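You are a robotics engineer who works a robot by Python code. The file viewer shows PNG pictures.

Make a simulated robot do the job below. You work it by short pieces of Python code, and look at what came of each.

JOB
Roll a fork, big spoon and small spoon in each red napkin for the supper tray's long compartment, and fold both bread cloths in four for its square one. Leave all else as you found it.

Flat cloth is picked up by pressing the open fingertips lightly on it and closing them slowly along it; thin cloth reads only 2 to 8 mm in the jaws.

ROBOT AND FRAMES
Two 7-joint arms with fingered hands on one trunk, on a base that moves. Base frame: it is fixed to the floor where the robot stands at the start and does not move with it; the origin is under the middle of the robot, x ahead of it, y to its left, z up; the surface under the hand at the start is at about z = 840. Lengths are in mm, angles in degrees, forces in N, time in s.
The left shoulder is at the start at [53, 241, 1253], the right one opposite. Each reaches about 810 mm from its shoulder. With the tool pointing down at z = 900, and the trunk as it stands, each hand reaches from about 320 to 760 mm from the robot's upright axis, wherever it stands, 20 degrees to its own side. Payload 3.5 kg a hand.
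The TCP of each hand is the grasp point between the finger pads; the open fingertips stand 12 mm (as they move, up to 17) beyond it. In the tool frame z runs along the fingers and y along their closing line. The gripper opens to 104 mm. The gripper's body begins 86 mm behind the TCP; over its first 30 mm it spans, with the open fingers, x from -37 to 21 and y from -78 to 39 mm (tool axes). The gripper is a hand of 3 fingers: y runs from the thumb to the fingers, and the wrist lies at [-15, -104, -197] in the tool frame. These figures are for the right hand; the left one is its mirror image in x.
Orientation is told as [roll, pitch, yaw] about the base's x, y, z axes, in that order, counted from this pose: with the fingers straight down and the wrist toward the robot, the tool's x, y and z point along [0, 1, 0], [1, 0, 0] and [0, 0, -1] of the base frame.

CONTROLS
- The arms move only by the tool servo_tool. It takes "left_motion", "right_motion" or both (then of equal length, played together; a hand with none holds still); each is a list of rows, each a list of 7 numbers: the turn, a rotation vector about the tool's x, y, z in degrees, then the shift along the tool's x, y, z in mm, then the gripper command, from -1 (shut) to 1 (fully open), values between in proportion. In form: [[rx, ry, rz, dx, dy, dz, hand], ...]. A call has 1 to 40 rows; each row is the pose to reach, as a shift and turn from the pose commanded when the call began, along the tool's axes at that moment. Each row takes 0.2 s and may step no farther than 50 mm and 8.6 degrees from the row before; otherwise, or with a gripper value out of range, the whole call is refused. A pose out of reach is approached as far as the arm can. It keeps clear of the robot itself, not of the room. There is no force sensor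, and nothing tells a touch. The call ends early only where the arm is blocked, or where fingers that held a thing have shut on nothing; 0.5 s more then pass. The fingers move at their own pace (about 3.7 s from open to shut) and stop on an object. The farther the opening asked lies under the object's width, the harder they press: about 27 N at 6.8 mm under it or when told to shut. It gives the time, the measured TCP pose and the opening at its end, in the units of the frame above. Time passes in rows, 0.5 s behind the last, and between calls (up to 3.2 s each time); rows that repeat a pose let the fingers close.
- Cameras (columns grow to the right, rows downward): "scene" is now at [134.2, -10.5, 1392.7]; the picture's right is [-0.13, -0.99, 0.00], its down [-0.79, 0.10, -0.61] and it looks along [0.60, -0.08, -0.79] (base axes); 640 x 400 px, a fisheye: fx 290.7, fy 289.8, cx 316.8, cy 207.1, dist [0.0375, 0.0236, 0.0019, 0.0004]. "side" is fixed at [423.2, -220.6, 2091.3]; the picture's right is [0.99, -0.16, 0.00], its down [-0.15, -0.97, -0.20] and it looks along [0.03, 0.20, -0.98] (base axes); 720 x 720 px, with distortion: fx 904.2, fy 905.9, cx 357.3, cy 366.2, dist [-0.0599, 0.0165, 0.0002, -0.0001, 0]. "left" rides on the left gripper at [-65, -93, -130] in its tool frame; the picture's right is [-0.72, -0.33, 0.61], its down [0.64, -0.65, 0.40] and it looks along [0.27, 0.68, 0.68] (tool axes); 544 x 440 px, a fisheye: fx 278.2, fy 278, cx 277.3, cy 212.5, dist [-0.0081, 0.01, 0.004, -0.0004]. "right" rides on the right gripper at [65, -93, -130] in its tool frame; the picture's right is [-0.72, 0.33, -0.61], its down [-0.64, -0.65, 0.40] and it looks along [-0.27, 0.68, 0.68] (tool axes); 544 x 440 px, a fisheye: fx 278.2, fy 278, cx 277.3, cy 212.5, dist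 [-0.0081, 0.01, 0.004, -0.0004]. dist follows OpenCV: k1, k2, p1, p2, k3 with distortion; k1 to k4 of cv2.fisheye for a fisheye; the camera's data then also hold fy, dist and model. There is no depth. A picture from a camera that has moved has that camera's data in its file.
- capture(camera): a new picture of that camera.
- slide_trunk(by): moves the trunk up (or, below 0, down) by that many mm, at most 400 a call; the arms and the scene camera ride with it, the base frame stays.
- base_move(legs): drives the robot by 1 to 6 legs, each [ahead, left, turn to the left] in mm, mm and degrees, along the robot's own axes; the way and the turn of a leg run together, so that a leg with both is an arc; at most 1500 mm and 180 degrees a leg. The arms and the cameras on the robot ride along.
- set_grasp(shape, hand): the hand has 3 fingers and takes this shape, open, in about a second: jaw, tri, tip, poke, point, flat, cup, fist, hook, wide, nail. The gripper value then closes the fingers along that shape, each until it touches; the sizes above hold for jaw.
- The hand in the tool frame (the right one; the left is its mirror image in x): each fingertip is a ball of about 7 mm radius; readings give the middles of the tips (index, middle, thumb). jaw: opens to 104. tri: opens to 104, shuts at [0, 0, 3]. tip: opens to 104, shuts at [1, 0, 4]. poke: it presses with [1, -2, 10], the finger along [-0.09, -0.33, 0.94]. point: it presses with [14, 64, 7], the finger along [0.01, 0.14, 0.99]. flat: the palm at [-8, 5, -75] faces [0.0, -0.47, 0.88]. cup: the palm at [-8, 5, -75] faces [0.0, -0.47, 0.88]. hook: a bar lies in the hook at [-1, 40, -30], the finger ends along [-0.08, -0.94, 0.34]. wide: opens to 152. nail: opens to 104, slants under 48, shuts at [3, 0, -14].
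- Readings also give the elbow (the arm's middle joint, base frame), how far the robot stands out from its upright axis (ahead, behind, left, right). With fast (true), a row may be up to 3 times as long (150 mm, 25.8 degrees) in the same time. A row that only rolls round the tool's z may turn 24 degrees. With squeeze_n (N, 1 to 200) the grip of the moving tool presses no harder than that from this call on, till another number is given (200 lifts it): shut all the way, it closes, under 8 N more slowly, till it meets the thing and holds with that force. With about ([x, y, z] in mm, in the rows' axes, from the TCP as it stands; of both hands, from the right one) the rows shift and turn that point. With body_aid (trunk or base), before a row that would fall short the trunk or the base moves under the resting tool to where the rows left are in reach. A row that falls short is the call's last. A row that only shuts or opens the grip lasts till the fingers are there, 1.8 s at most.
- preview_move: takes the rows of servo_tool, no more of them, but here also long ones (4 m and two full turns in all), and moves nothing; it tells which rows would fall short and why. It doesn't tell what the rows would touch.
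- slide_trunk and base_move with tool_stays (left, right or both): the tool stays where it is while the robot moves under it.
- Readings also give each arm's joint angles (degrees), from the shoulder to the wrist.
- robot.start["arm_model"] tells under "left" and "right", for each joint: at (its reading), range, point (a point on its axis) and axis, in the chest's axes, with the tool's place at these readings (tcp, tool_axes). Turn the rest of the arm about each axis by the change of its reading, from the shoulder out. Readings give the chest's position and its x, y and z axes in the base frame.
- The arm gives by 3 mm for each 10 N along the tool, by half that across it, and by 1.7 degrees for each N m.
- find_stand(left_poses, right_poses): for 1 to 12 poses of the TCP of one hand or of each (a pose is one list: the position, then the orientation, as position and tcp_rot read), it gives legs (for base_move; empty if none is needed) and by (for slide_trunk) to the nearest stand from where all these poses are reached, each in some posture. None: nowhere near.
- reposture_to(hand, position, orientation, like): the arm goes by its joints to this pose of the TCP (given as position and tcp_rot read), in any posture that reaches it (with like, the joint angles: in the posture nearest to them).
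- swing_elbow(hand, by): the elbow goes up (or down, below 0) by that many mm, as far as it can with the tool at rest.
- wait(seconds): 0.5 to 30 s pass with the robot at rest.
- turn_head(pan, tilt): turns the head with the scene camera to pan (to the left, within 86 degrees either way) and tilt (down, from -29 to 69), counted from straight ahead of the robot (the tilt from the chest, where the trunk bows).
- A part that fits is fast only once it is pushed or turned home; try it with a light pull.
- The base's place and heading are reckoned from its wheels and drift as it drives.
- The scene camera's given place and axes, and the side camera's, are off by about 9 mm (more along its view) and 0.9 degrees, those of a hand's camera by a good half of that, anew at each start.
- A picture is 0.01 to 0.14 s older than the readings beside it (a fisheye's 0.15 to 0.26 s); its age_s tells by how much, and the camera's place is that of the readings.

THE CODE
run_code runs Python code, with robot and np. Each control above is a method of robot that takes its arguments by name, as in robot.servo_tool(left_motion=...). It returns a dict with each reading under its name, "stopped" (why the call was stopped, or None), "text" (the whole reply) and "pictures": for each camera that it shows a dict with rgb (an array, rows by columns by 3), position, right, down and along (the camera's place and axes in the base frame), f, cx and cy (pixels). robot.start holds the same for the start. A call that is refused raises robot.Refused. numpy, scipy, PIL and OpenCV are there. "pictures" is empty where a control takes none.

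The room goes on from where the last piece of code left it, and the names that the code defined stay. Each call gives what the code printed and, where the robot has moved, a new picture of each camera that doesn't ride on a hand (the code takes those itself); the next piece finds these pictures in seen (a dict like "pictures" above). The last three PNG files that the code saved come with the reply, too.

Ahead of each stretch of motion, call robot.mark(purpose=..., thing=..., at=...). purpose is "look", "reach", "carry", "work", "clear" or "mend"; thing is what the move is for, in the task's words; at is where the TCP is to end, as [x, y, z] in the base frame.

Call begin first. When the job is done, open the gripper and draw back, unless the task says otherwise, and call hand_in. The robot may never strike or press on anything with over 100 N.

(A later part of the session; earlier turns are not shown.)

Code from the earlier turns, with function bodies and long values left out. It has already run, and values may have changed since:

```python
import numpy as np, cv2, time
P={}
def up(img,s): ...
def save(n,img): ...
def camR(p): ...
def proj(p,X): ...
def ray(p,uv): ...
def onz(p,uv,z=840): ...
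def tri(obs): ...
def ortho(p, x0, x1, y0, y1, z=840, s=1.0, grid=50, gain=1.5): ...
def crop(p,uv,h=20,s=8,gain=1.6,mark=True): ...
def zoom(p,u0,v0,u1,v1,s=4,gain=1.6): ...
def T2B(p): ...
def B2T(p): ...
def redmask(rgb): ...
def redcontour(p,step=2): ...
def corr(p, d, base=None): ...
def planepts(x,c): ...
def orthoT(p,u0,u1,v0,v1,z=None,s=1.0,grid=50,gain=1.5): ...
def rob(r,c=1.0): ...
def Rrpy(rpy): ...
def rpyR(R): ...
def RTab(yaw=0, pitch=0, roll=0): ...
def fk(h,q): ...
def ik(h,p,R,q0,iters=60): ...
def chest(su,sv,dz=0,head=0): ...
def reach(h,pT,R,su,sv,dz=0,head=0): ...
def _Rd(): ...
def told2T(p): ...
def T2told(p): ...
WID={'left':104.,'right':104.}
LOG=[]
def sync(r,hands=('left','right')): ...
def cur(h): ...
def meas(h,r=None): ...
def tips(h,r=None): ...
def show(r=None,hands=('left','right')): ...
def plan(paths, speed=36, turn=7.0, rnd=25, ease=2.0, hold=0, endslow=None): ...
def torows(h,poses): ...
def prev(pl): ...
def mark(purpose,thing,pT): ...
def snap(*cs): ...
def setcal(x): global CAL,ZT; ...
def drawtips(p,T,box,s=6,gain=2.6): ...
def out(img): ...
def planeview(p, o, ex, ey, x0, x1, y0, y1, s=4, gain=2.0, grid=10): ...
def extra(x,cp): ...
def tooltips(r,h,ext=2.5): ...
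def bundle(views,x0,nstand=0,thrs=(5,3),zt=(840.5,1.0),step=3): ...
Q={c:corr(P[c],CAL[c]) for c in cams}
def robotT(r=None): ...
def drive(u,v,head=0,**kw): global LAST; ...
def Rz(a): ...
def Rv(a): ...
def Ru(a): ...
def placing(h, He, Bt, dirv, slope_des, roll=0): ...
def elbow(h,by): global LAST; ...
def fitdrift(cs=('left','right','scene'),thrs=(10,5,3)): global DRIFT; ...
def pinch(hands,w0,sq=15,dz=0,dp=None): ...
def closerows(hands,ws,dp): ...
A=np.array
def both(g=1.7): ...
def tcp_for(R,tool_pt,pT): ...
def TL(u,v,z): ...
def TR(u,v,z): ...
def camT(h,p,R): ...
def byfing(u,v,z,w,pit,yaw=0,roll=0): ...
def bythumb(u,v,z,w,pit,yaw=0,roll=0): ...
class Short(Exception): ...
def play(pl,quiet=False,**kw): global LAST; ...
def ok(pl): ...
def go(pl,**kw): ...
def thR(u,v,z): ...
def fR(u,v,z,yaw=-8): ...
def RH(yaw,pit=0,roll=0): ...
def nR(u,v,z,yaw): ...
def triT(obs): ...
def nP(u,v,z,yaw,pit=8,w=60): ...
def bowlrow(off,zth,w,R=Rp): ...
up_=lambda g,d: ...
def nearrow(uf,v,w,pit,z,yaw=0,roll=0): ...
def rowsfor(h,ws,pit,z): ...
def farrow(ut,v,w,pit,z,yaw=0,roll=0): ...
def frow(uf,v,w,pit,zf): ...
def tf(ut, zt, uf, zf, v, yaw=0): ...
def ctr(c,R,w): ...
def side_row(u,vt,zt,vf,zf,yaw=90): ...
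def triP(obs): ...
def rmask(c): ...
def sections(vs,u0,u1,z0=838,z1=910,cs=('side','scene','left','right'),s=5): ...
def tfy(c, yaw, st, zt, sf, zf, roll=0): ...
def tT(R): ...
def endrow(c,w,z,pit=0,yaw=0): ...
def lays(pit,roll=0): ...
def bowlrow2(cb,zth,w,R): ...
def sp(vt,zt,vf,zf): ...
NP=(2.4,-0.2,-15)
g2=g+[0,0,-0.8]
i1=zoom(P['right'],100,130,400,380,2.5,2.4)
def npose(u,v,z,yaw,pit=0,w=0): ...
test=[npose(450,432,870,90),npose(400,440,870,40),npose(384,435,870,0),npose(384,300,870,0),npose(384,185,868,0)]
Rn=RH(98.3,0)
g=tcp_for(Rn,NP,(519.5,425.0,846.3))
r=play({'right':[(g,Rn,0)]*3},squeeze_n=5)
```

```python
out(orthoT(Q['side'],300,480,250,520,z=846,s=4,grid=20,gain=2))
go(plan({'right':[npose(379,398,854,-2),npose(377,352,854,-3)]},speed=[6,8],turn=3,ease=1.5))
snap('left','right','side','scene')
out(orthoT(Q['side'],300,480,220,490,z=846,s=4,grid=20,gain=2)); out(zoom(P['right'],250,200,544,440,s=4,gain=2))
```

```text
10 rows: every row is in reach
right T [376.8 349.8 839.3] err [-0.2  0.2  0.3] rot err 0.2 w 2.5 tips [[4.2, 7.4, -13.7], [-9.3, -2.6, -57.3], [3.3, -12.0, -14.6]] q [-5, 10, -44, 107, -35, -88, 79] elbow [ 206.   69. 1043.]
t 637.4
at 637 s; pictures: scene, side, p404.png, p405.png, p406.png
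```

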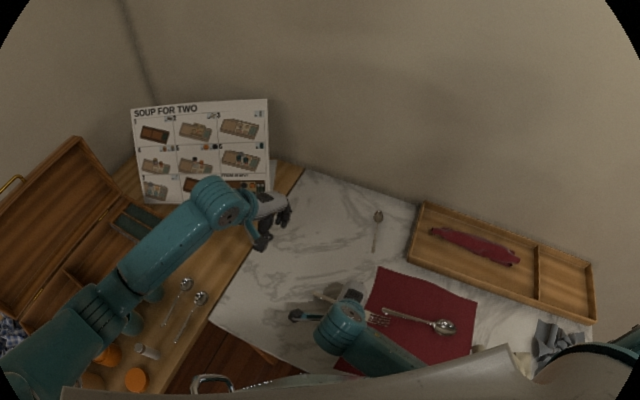

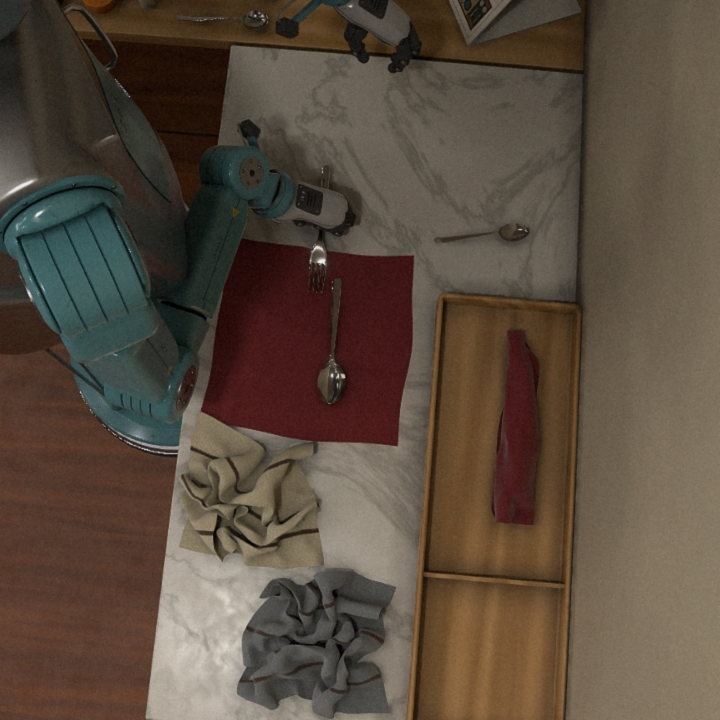

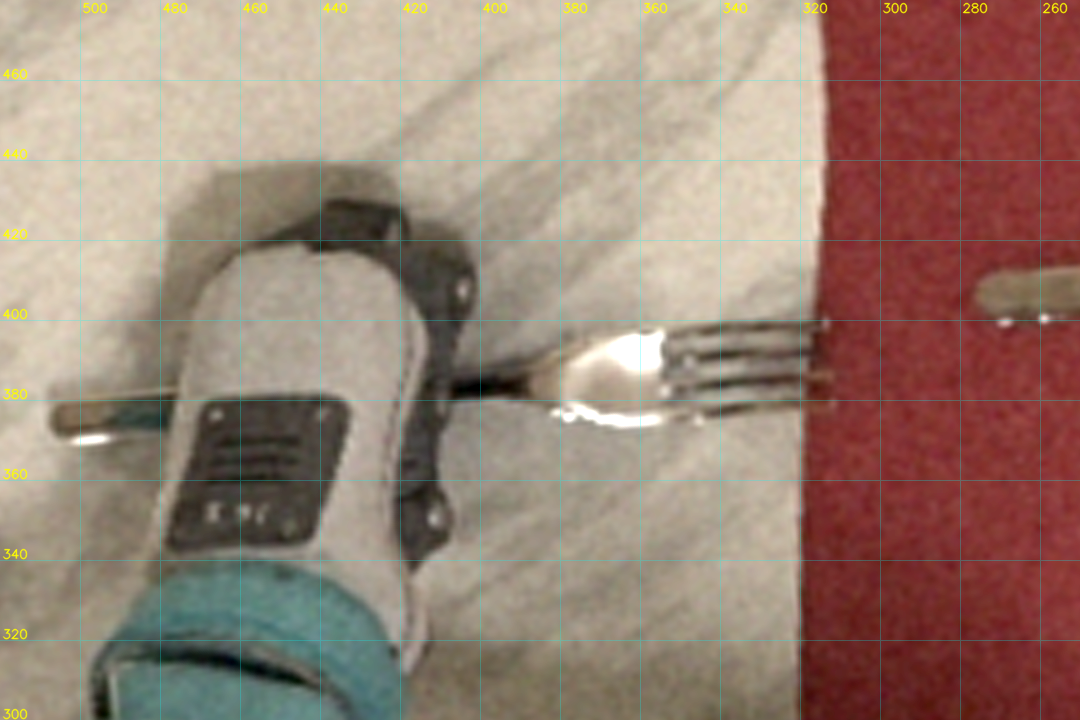

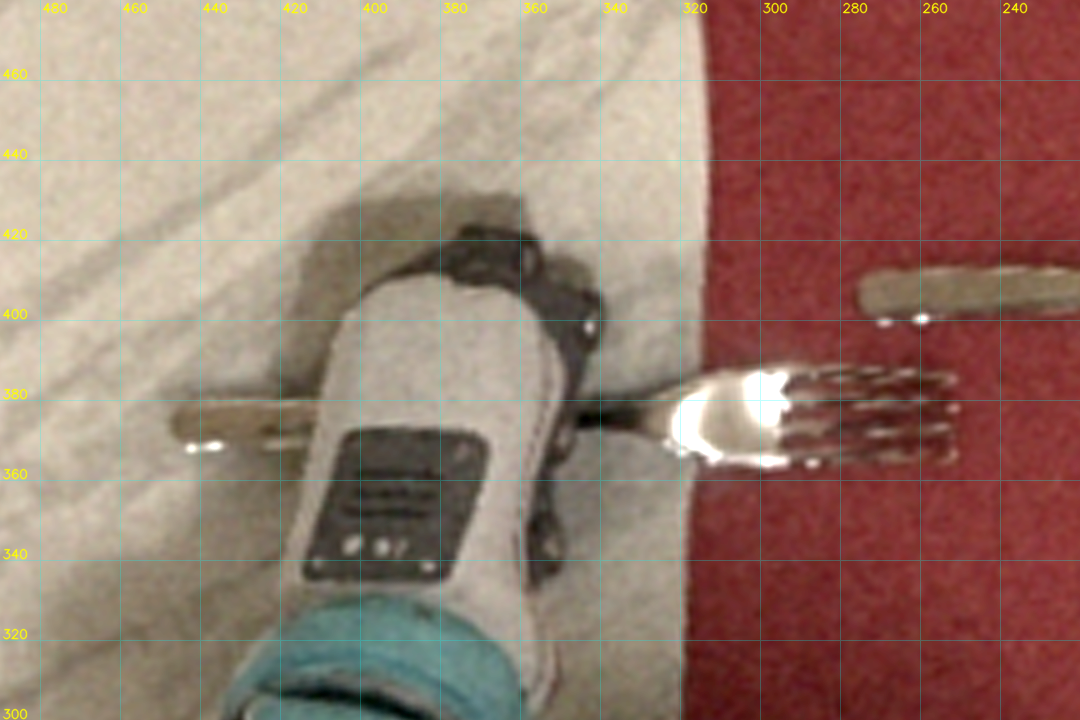

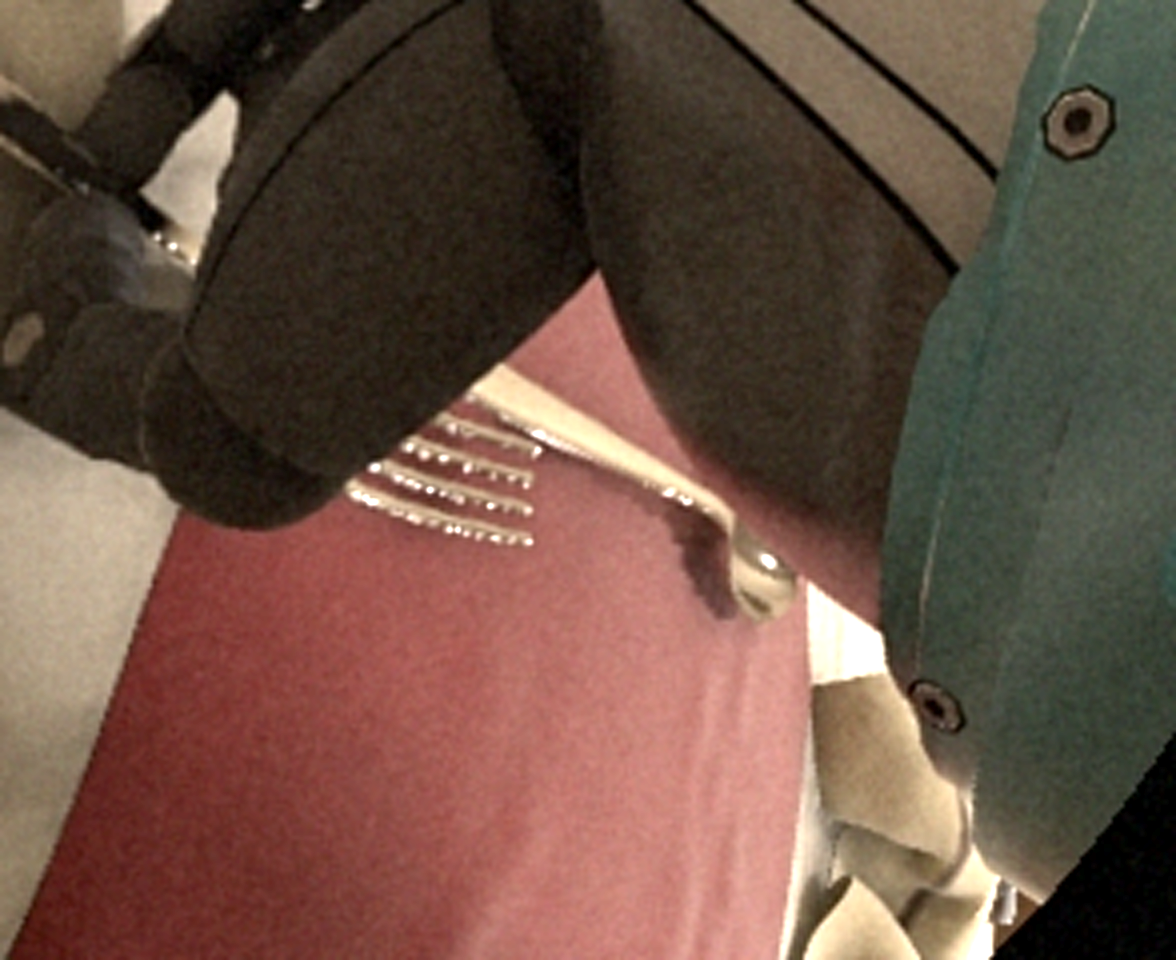

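```python
go(plan({'right':[npose(377,320,855,-3),npose(377,215,856,-2),npose(380,186,855,-1)]},speed=[8,10,7],turn=3,ease=2))
snap('left','right','side','scene')
out(orthoT(Q['side'],300,480,30,340,z=846,s=3.5,grid=20,gain=2)); out(orthoT(Q['right'],300,480,30,340,z=847,s=3.5,grid=20,gain=2)); out(P['right']['rgb'])
```

```text
21 rows: every row is in reach
right T [380.  184.3 839.8] err [-0.1  0.7 -0.2] rot err 0.1 w 2.5 tips [[4.2, 7.4, -13.7], [-9.3, -2.6, -57.3], [3.3, -12.0, -14.6]] q [-25, 39, -36, 125, -27, -76, 89] elbow [ 221.  -92. 1115.]
t 641.9
at 642 s; pictures: scene, side, p407.png, p408.png, p409.png
```

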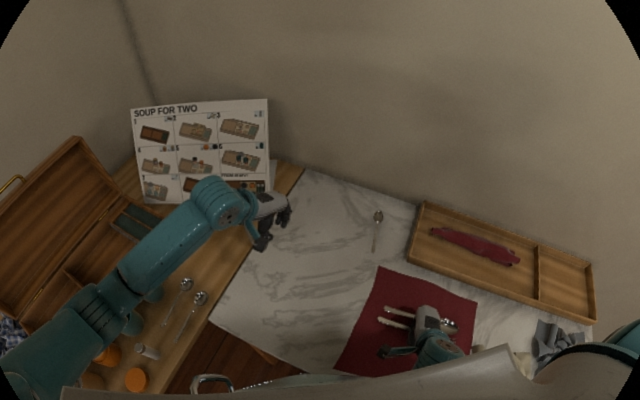

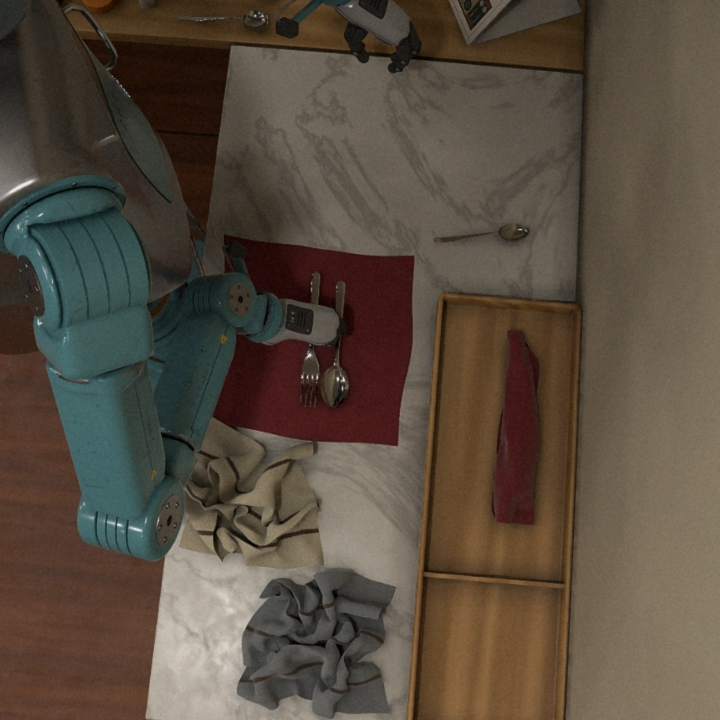

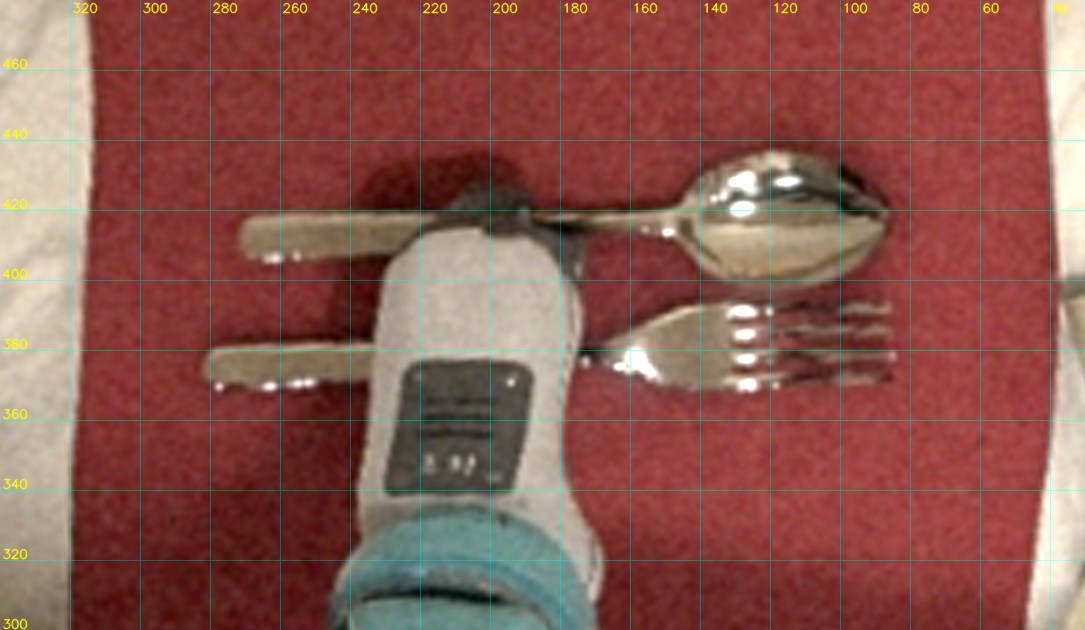

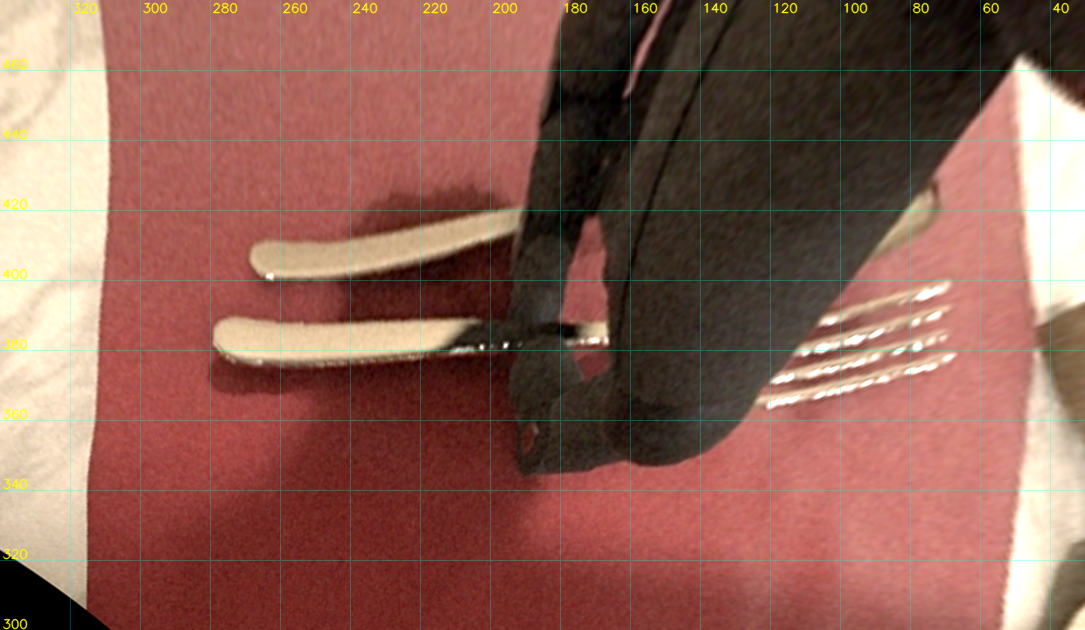

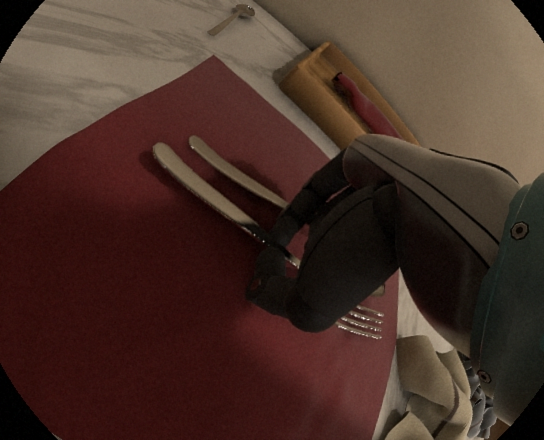

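```python
mark('clear','second fork',(380,184,870))
go(plan({'right':[npose(380.5,186,854,-1,-3,8),npose(380.5,186,855,-1,-5,18),npose(380.5,186,885,-1,-3,18)]},speed=[4,4,12],ease=1.0))
snap('right','side'); i1=orthoT(Q['side'],330,470,50,320,z=846,s=3.5,grid=20,gain=2)
mark('reach','second small spoon',npose(622,362,848,101)[0])
go(plan({'right':[npose(450,230,915,25,0,17),npose(590,345,905,90,0,17),npose(622,362,880,101,0,17)]},speed=[28,32,14],turn=7.5,ease=2))
snap('left','right','side','scene'); out(i1)
out(np.hstack([orthoT(Q[c_],530,700,325,405,z=848,s=5,grid=10,gain=2) for c_ in ('right','left','scene')])); both(2)
```

```text
7 rows: every row is in reach
right T [381.  184.  870.1] err [-0.4  0.4  0.1] rot err 0.2 w 18.6 tips [[1.5, 16.9, -12.4], [-9.6, -3.4, -47.7], [3.0, -16.0, -15.8]] q [-26, 40, -36, 130, -30, -80, 88] elbow [ 220.  -98. 1120.]
t 643.6
18 rows: every row is in reach
right T [624.1 363.1 865. ] err [-0.2  0.4  0. ] rot err 0.3 w 18.6 tips [[2.7, 15.4, -12.7], [-9.6, -3.4, -47.7], [3.0, -16.0, -15.8]] q [49, 30, -56, 46, 95, -56, -76] elbow [ 453.  105. 1167.]
t 647.6
at 648 s; pictures: scene, side, p410.png, p411.png, p412.png
```

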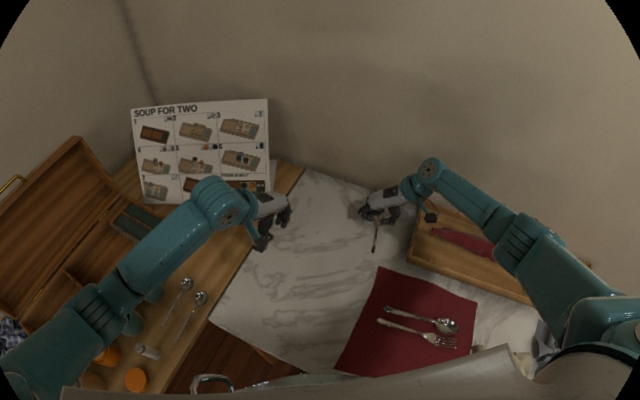

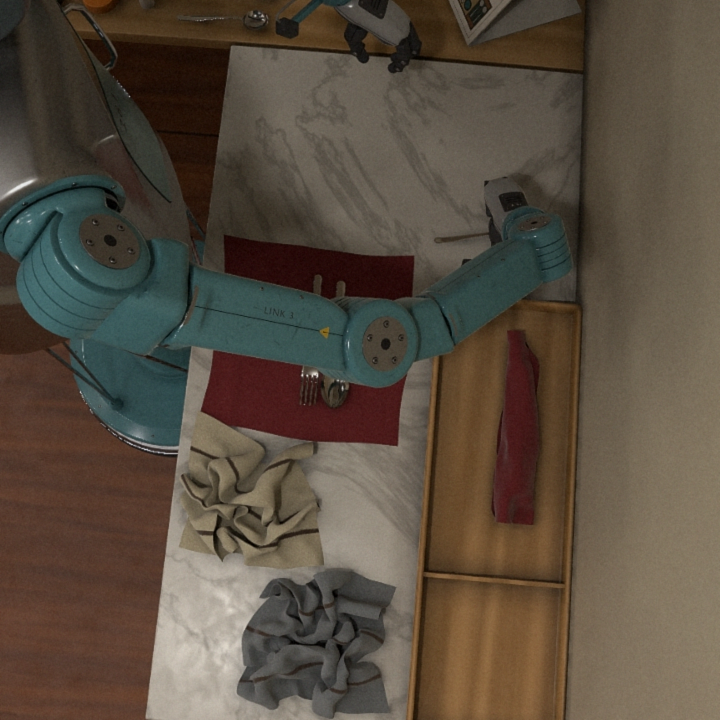

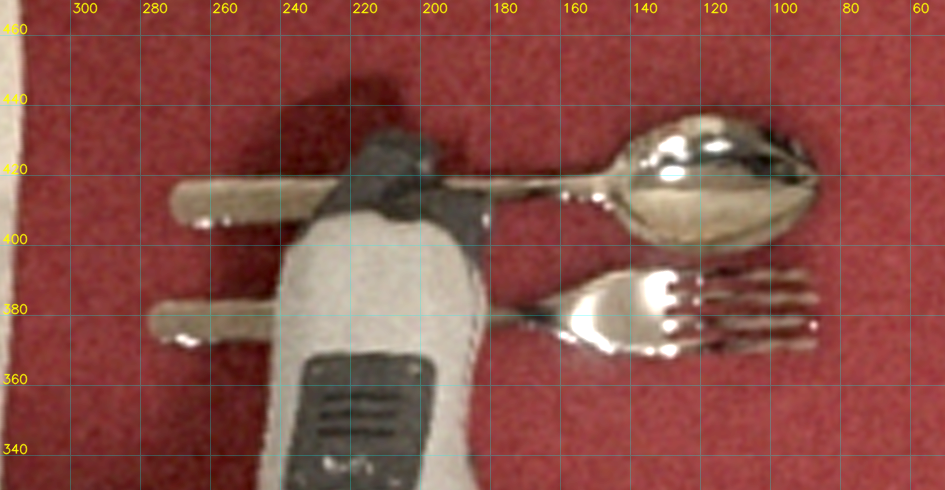

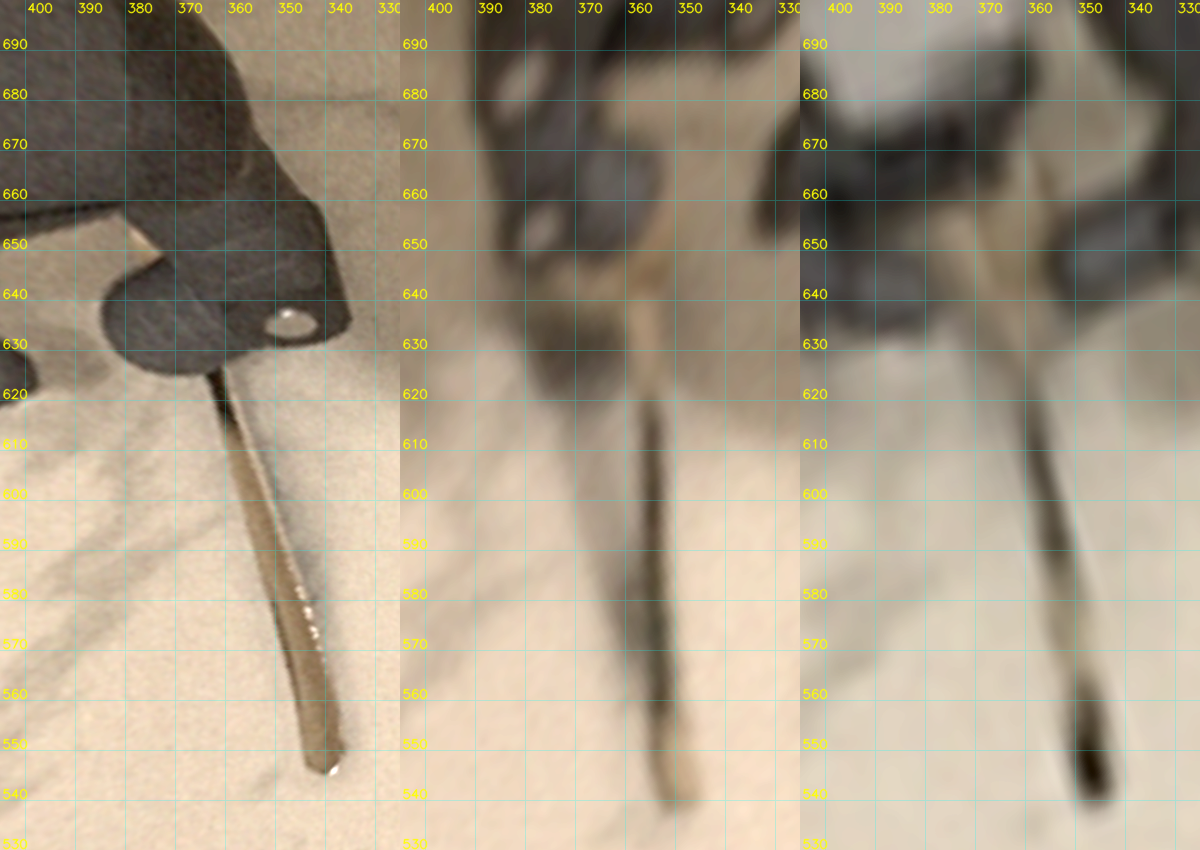

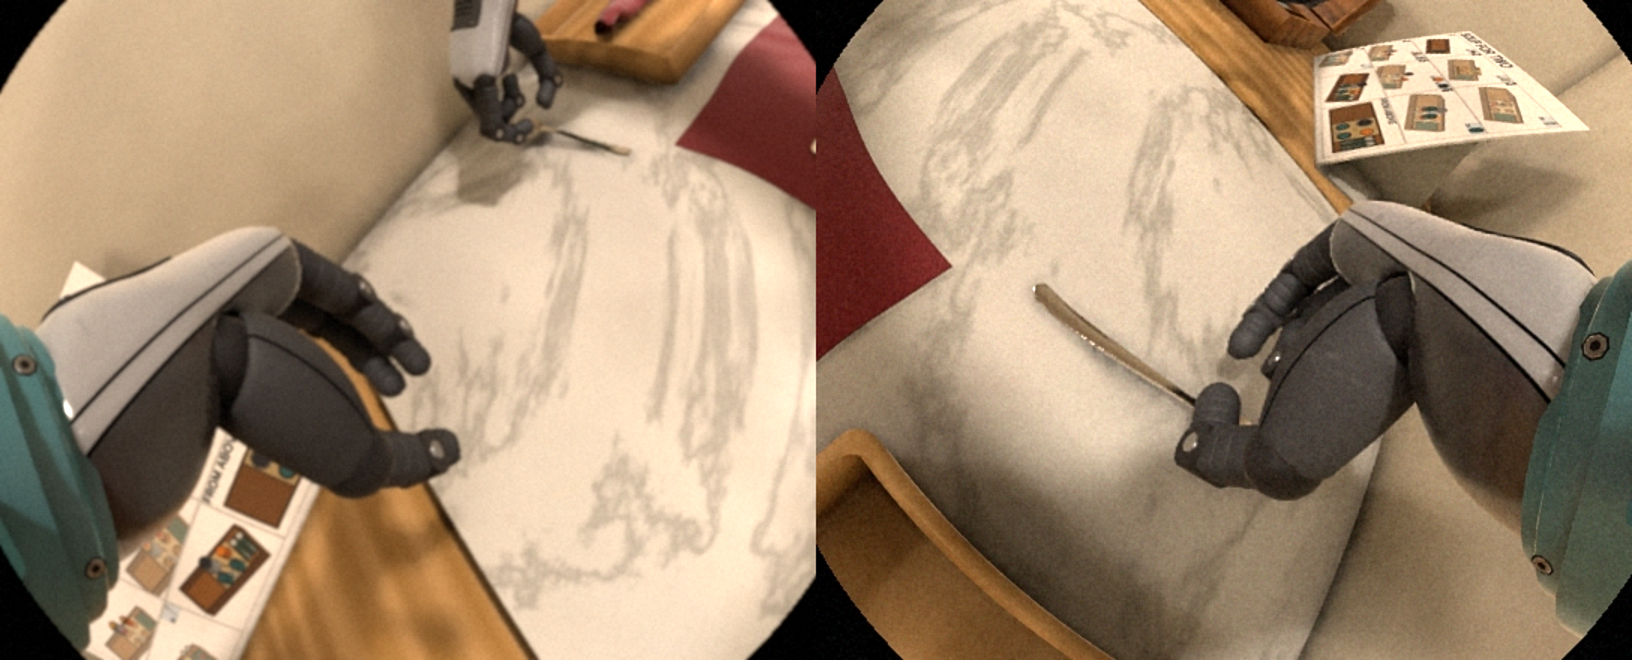

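```python
Rn=RH(102,0); g=tcp_for(Rn,NP,(591,352.3,846.3))
mark('reach','second small spoon',g)
go(plan({'right':[(g+[4,1,13],Rn,17),(g,Rn,17)]},speed=[12,5],ease=1.2),squeeze_n=5); print(tips('right').round(1))
r=play({'right':[(g,Rn,0)]*3},squeeze_n=5); print(tips('right').round(1))
snap('right'); i1=zoom(P['right'],140,150,400,380,3,2.4)
if r['right_width']>2.5:
    mark('carry','second small spoon',npose(398,226,855,0)[0])
    go(plan({'right':[npose(590,352.3,853,102),npose(520,375,854,95),npose(440,403,855,55),npose(399,408,855,3),npose(397,390,855,-1)]},speed=[4,14,16,12,8],turn=5.5,ease=2))
snap('left','right','side','scene'); out(i1); both(2)
out(orthoT(Q['side'],320,480,220,490,z=846,s=4,grid=20,gain=2))
```

```text
7 rows: every row is in reach
right T [594.1 354.1 833. ] err [0.8 1.1 1.7] rot err 0.3 w 18.9 tips [[2.6, 16.0, -13.6], [-9.6, -3.4, -47.7], [3.0, -16.0, -15.8]] q [44, 32, -58, 51, 96, -51, -76] elbow [ 440.   89. 1153.]
t 649.3
[[588.1 369.2 846.6]
 [603.9 352.8 880.7]
 [594.4 337.8 848.8]]
right T [593.4 354.3 832.7] err [0.1 1.3 1.4] rot err 0.2 w 4.7 tips [[3.1, 7.7, -14.6], [-9.3, -3.8, -54.4], [1.6, -11.2, -15.3]] q [44, 32, -58, 51, 96, -51, -76] elbow [ 440.   89. 1152.]
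t 651.2
[[588.7 361.2 847.3]
 [603.1 352.5 887.1]
 [594.2 343.  848. ]]
28 rows: every row is in reach
right T [397.4 387.4 840.2] err [ 0.3 -0.2  0.2] rot err 0.2 w 2.5 tips [[4.7, 5.6, -13.6], [-8.7, -3.0, -56.9], [1.6, -11.2, -15.3]] q [2, 6, -45, 100, -32, -87, 78] elbow [ 228.  101. 1042.]
t 657.2
at 657 s; pictures: scene, side, p413.png, p414.png, p415.png
```

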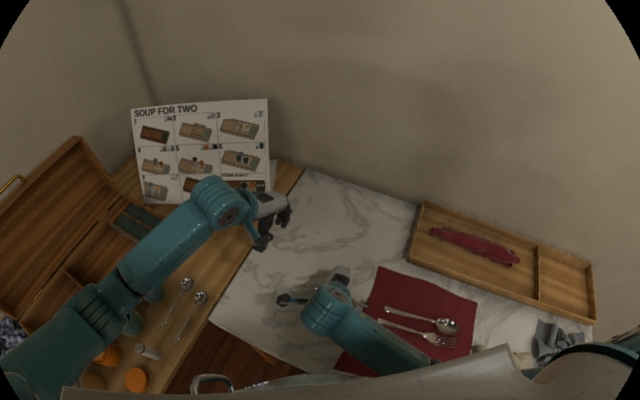

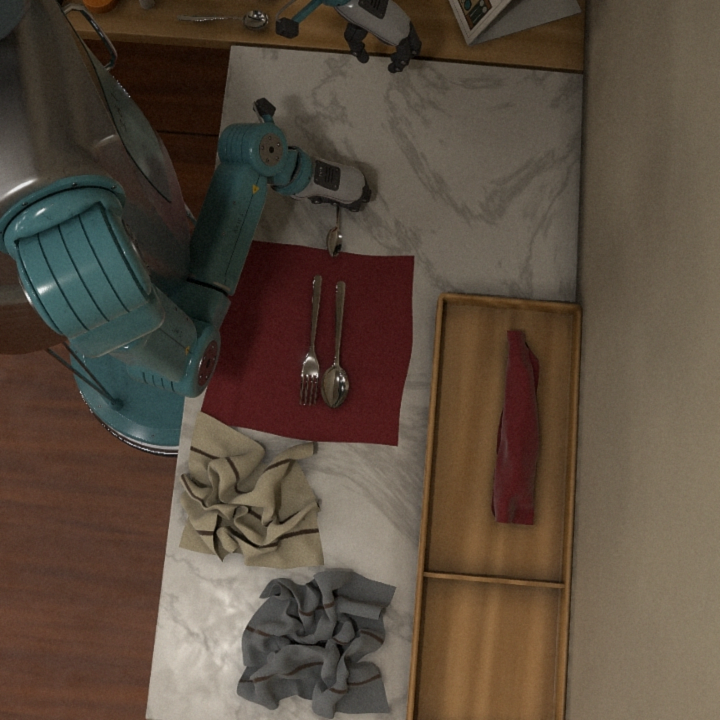

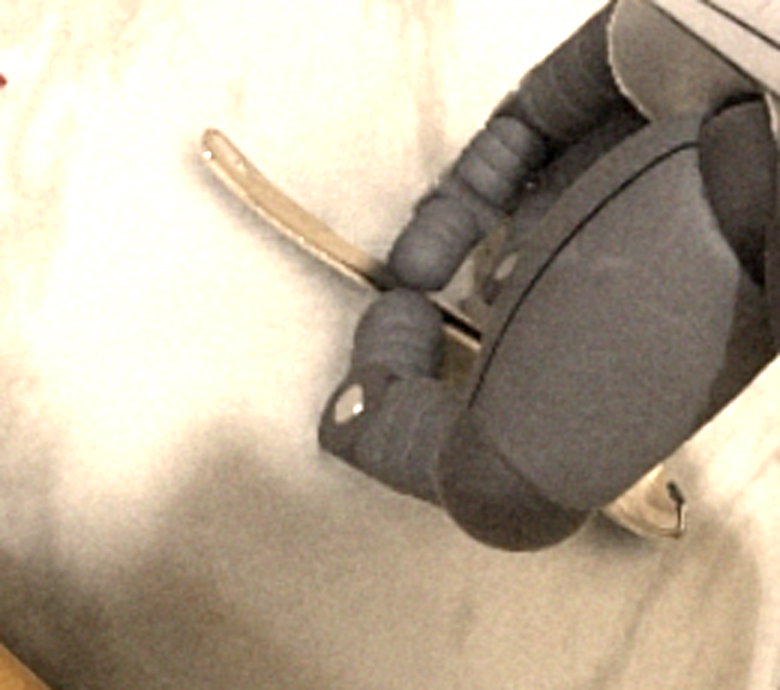

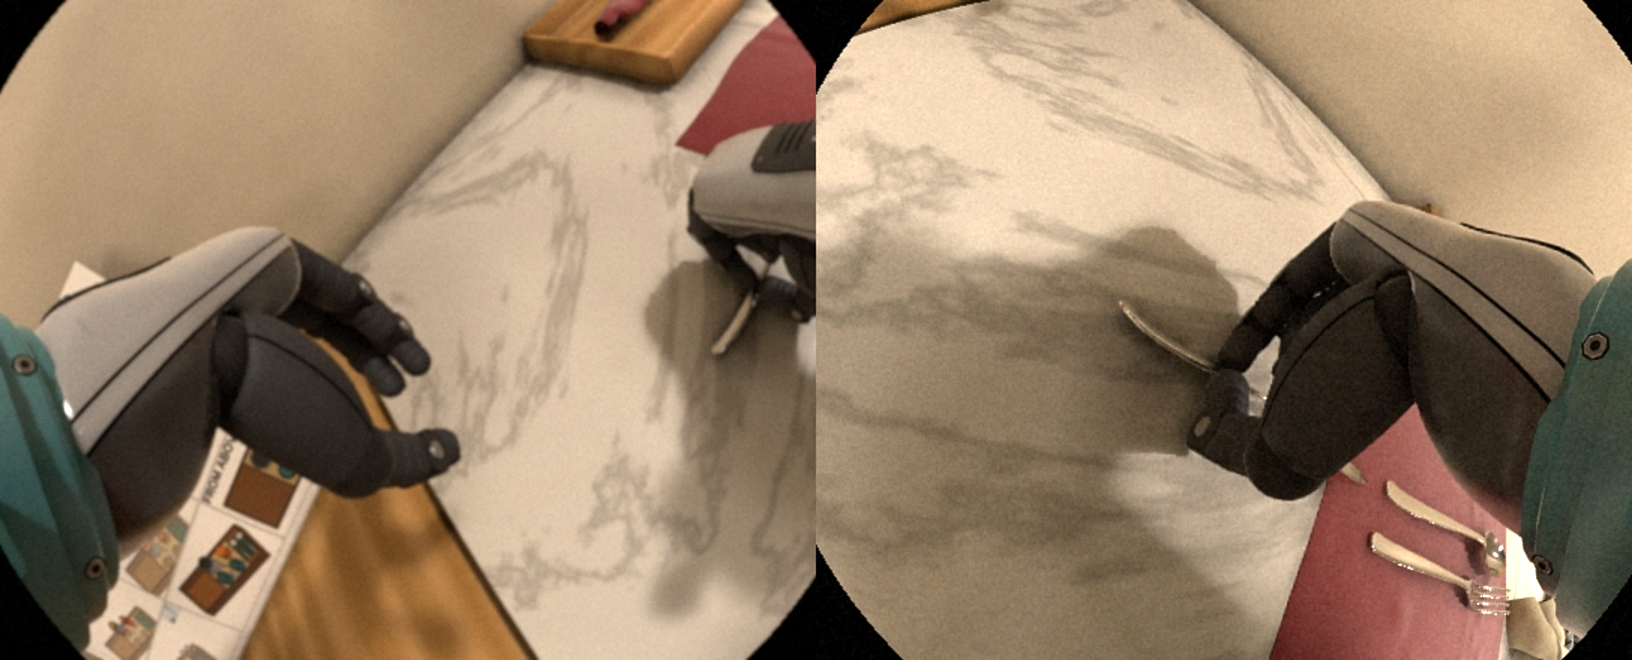

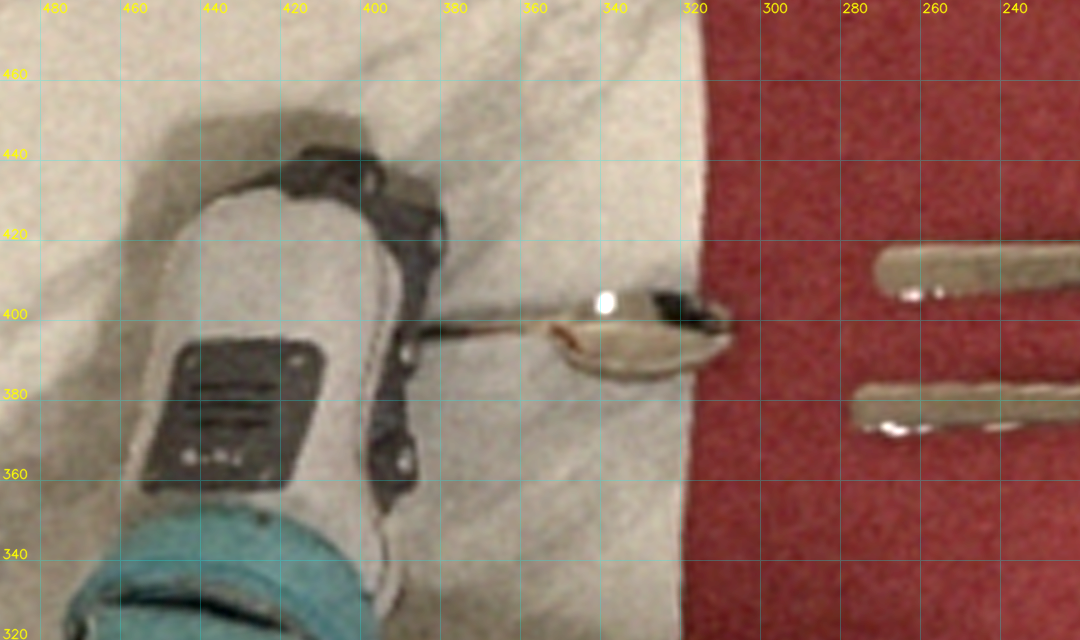

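```python
import linecache
snap('side','scene','left','right')
out(orthoT(Q['side'],180,780,-350,520,s=1.3))
both(1.6)
print(cur('right'), tips('right'))
```

```text
(array([397.15808376, 387.59687505, 840.        ]), array([[ 0.26723838,  0.96363045,  0.        ],
       [ 0.96363045, -0.26723838,  0.        ],
       [ 0.        ,  0.        , -1.        ]]), 0) [[403.08720308 391.92597405 853.82607631]
 [394.16581626 378.53552629 897.06396208]
 [386.23038613 389.12728891 855.48592084]]
at 657 s; pictures: p416.png, p417.png
```

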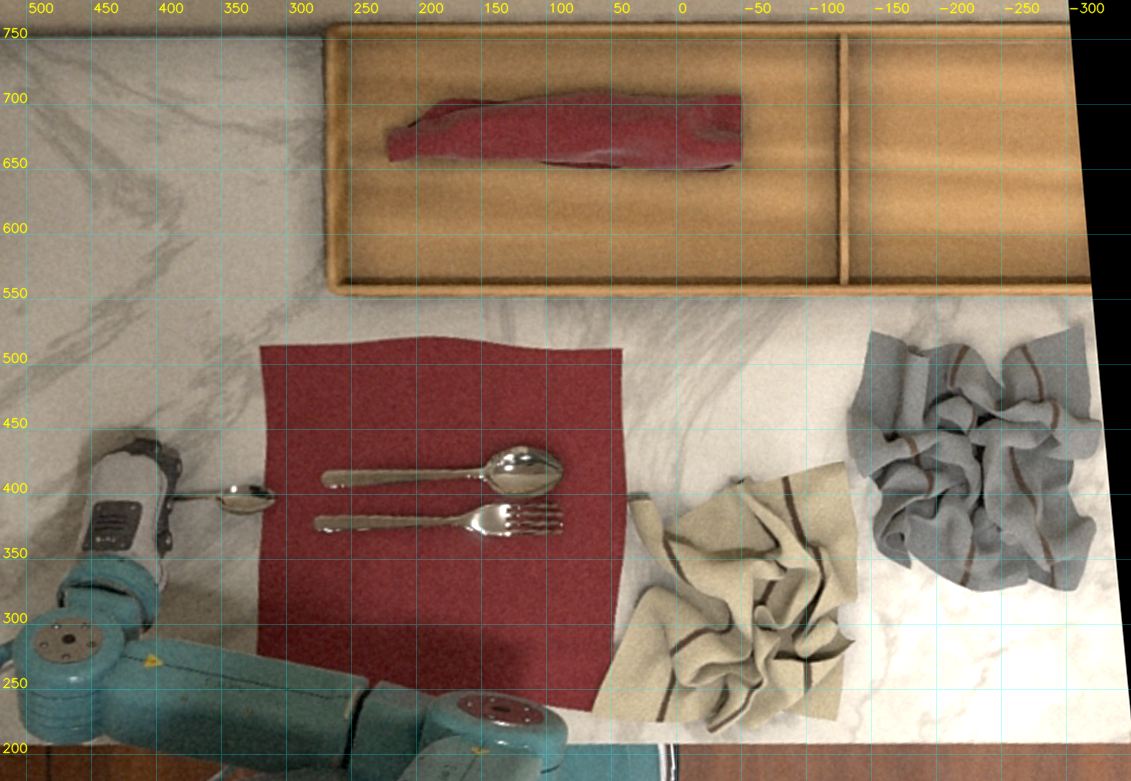

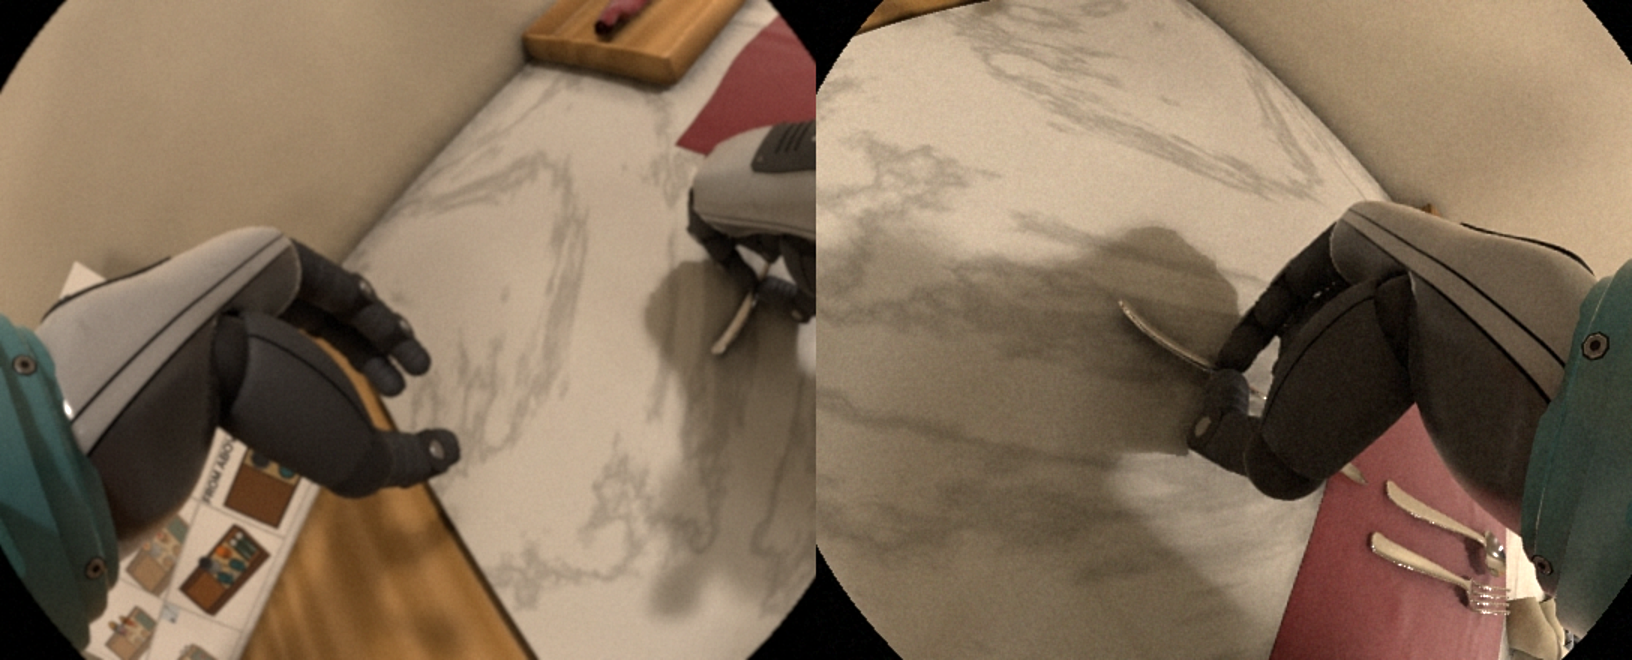

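```python
mark('carry','small spoon',npose(398,226,857,-1)[0])
pl=plan({'right':[npose(396.5,375,856,-1),npose(396,345,857,-1)]},speed=8,ease=1.0)
r=go(pl,squeeze_n=5)
snap('side','scene','left','right')
out(orthoT(Q['side'],300,500,50,450,s=3))
both(1.6)
```

```text
7 rows: every row is in reach
right T [396.1 342.5 841.9] err [-0.1 -0.1 -0.1] rot err 0.2 w 2.5 tips [[4.7, 5.6, -13.6], [-8.7, -3.0, -56.9], [1.6, -11.2, -15.3]] q [-2, 14, -45, 108, -29, -87, 79] elbow [ 232.   56. 1046.]
t 658.8
at 659 s; pictures: scene, side, p418.png, p419.png
```

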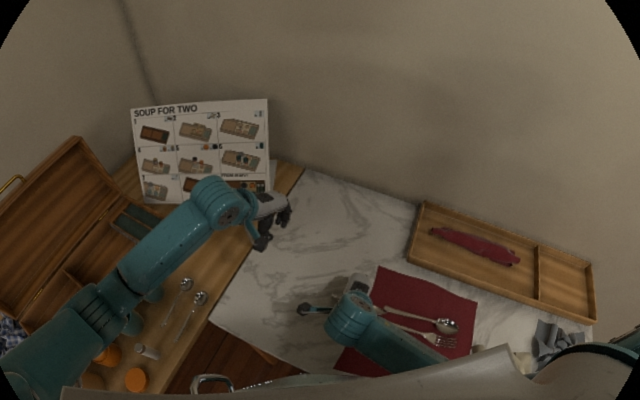

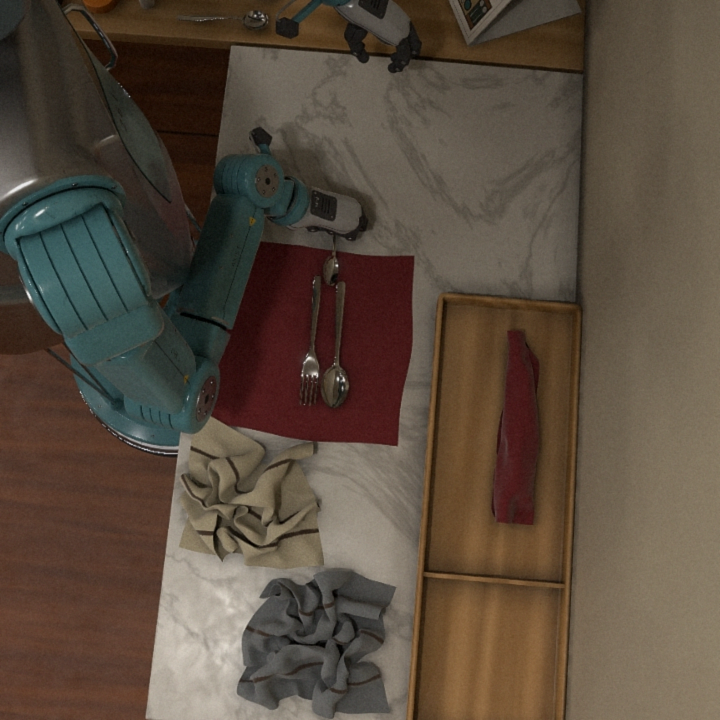

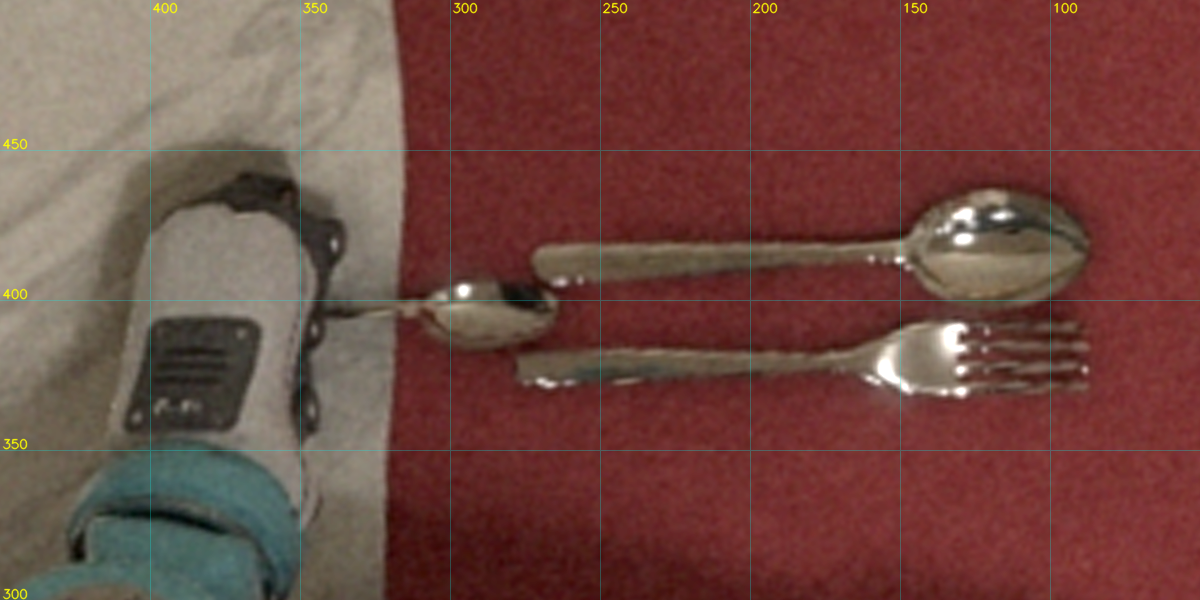

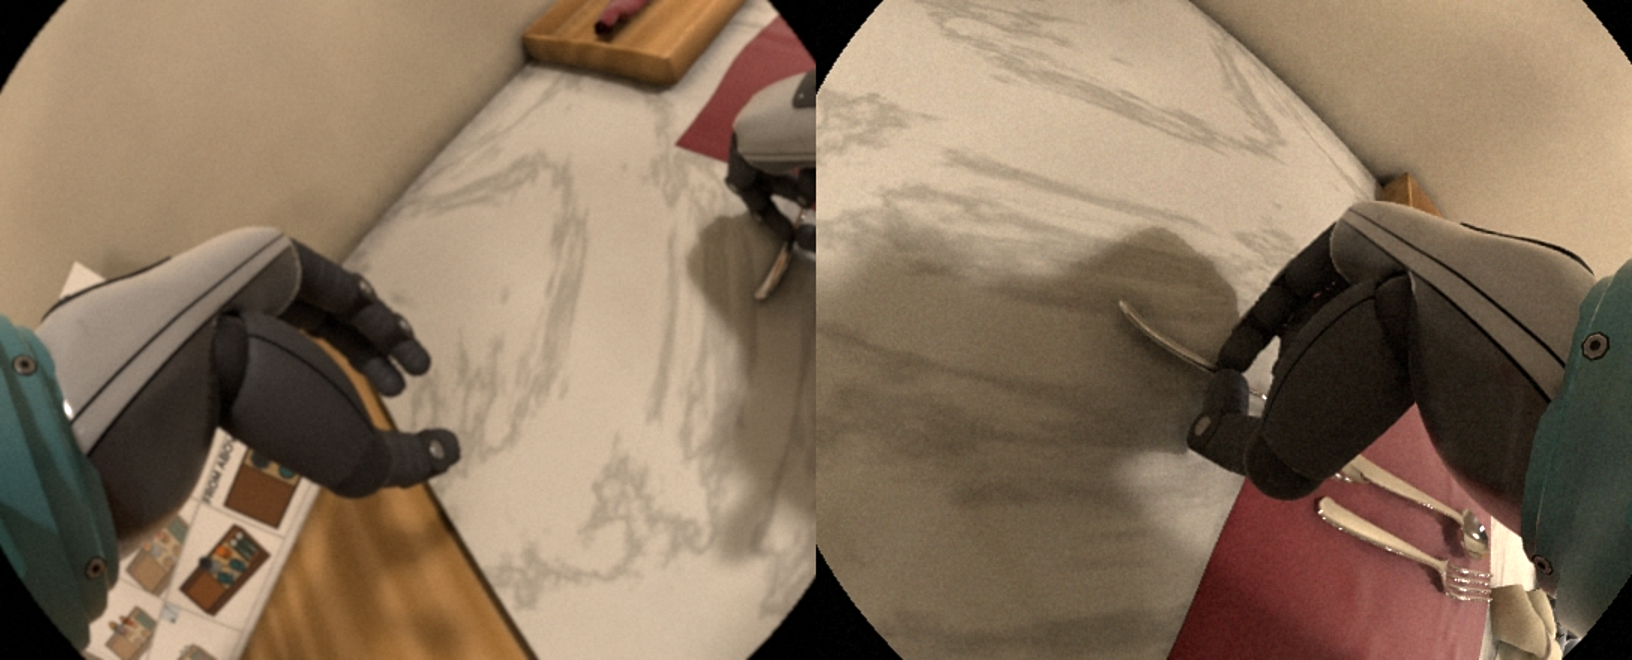

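```python
pl=plan({'right':[npose(395,325,857.5,-1),npose(395.5,280,858,-1),npose(396,228,858,-1)]},speed=9,ease=1.0)
r=go(pl,squeeze_n=5)
snap('side','scene','left','right')
out(orthoT(Q['side'],300,500,50,450,s=3))
both(1.6)
```

```text
15 rows: every row is in reach
right T [395.9 225.7 843.2] err [-0.2  0.1  0.2] rot err 0.2 w 2.5 tips [[4.7, 5.6, -13.6], [-8.7, -3.0, -56.9], [1.6, -11.2, -15.3]] q [-17, 33, -37, 122, -25, -80, 84] elbow [ 228.  -56. 1089.]
t 662.3
at 662 s; pictures: scene, side, p420.png, p421.png
```

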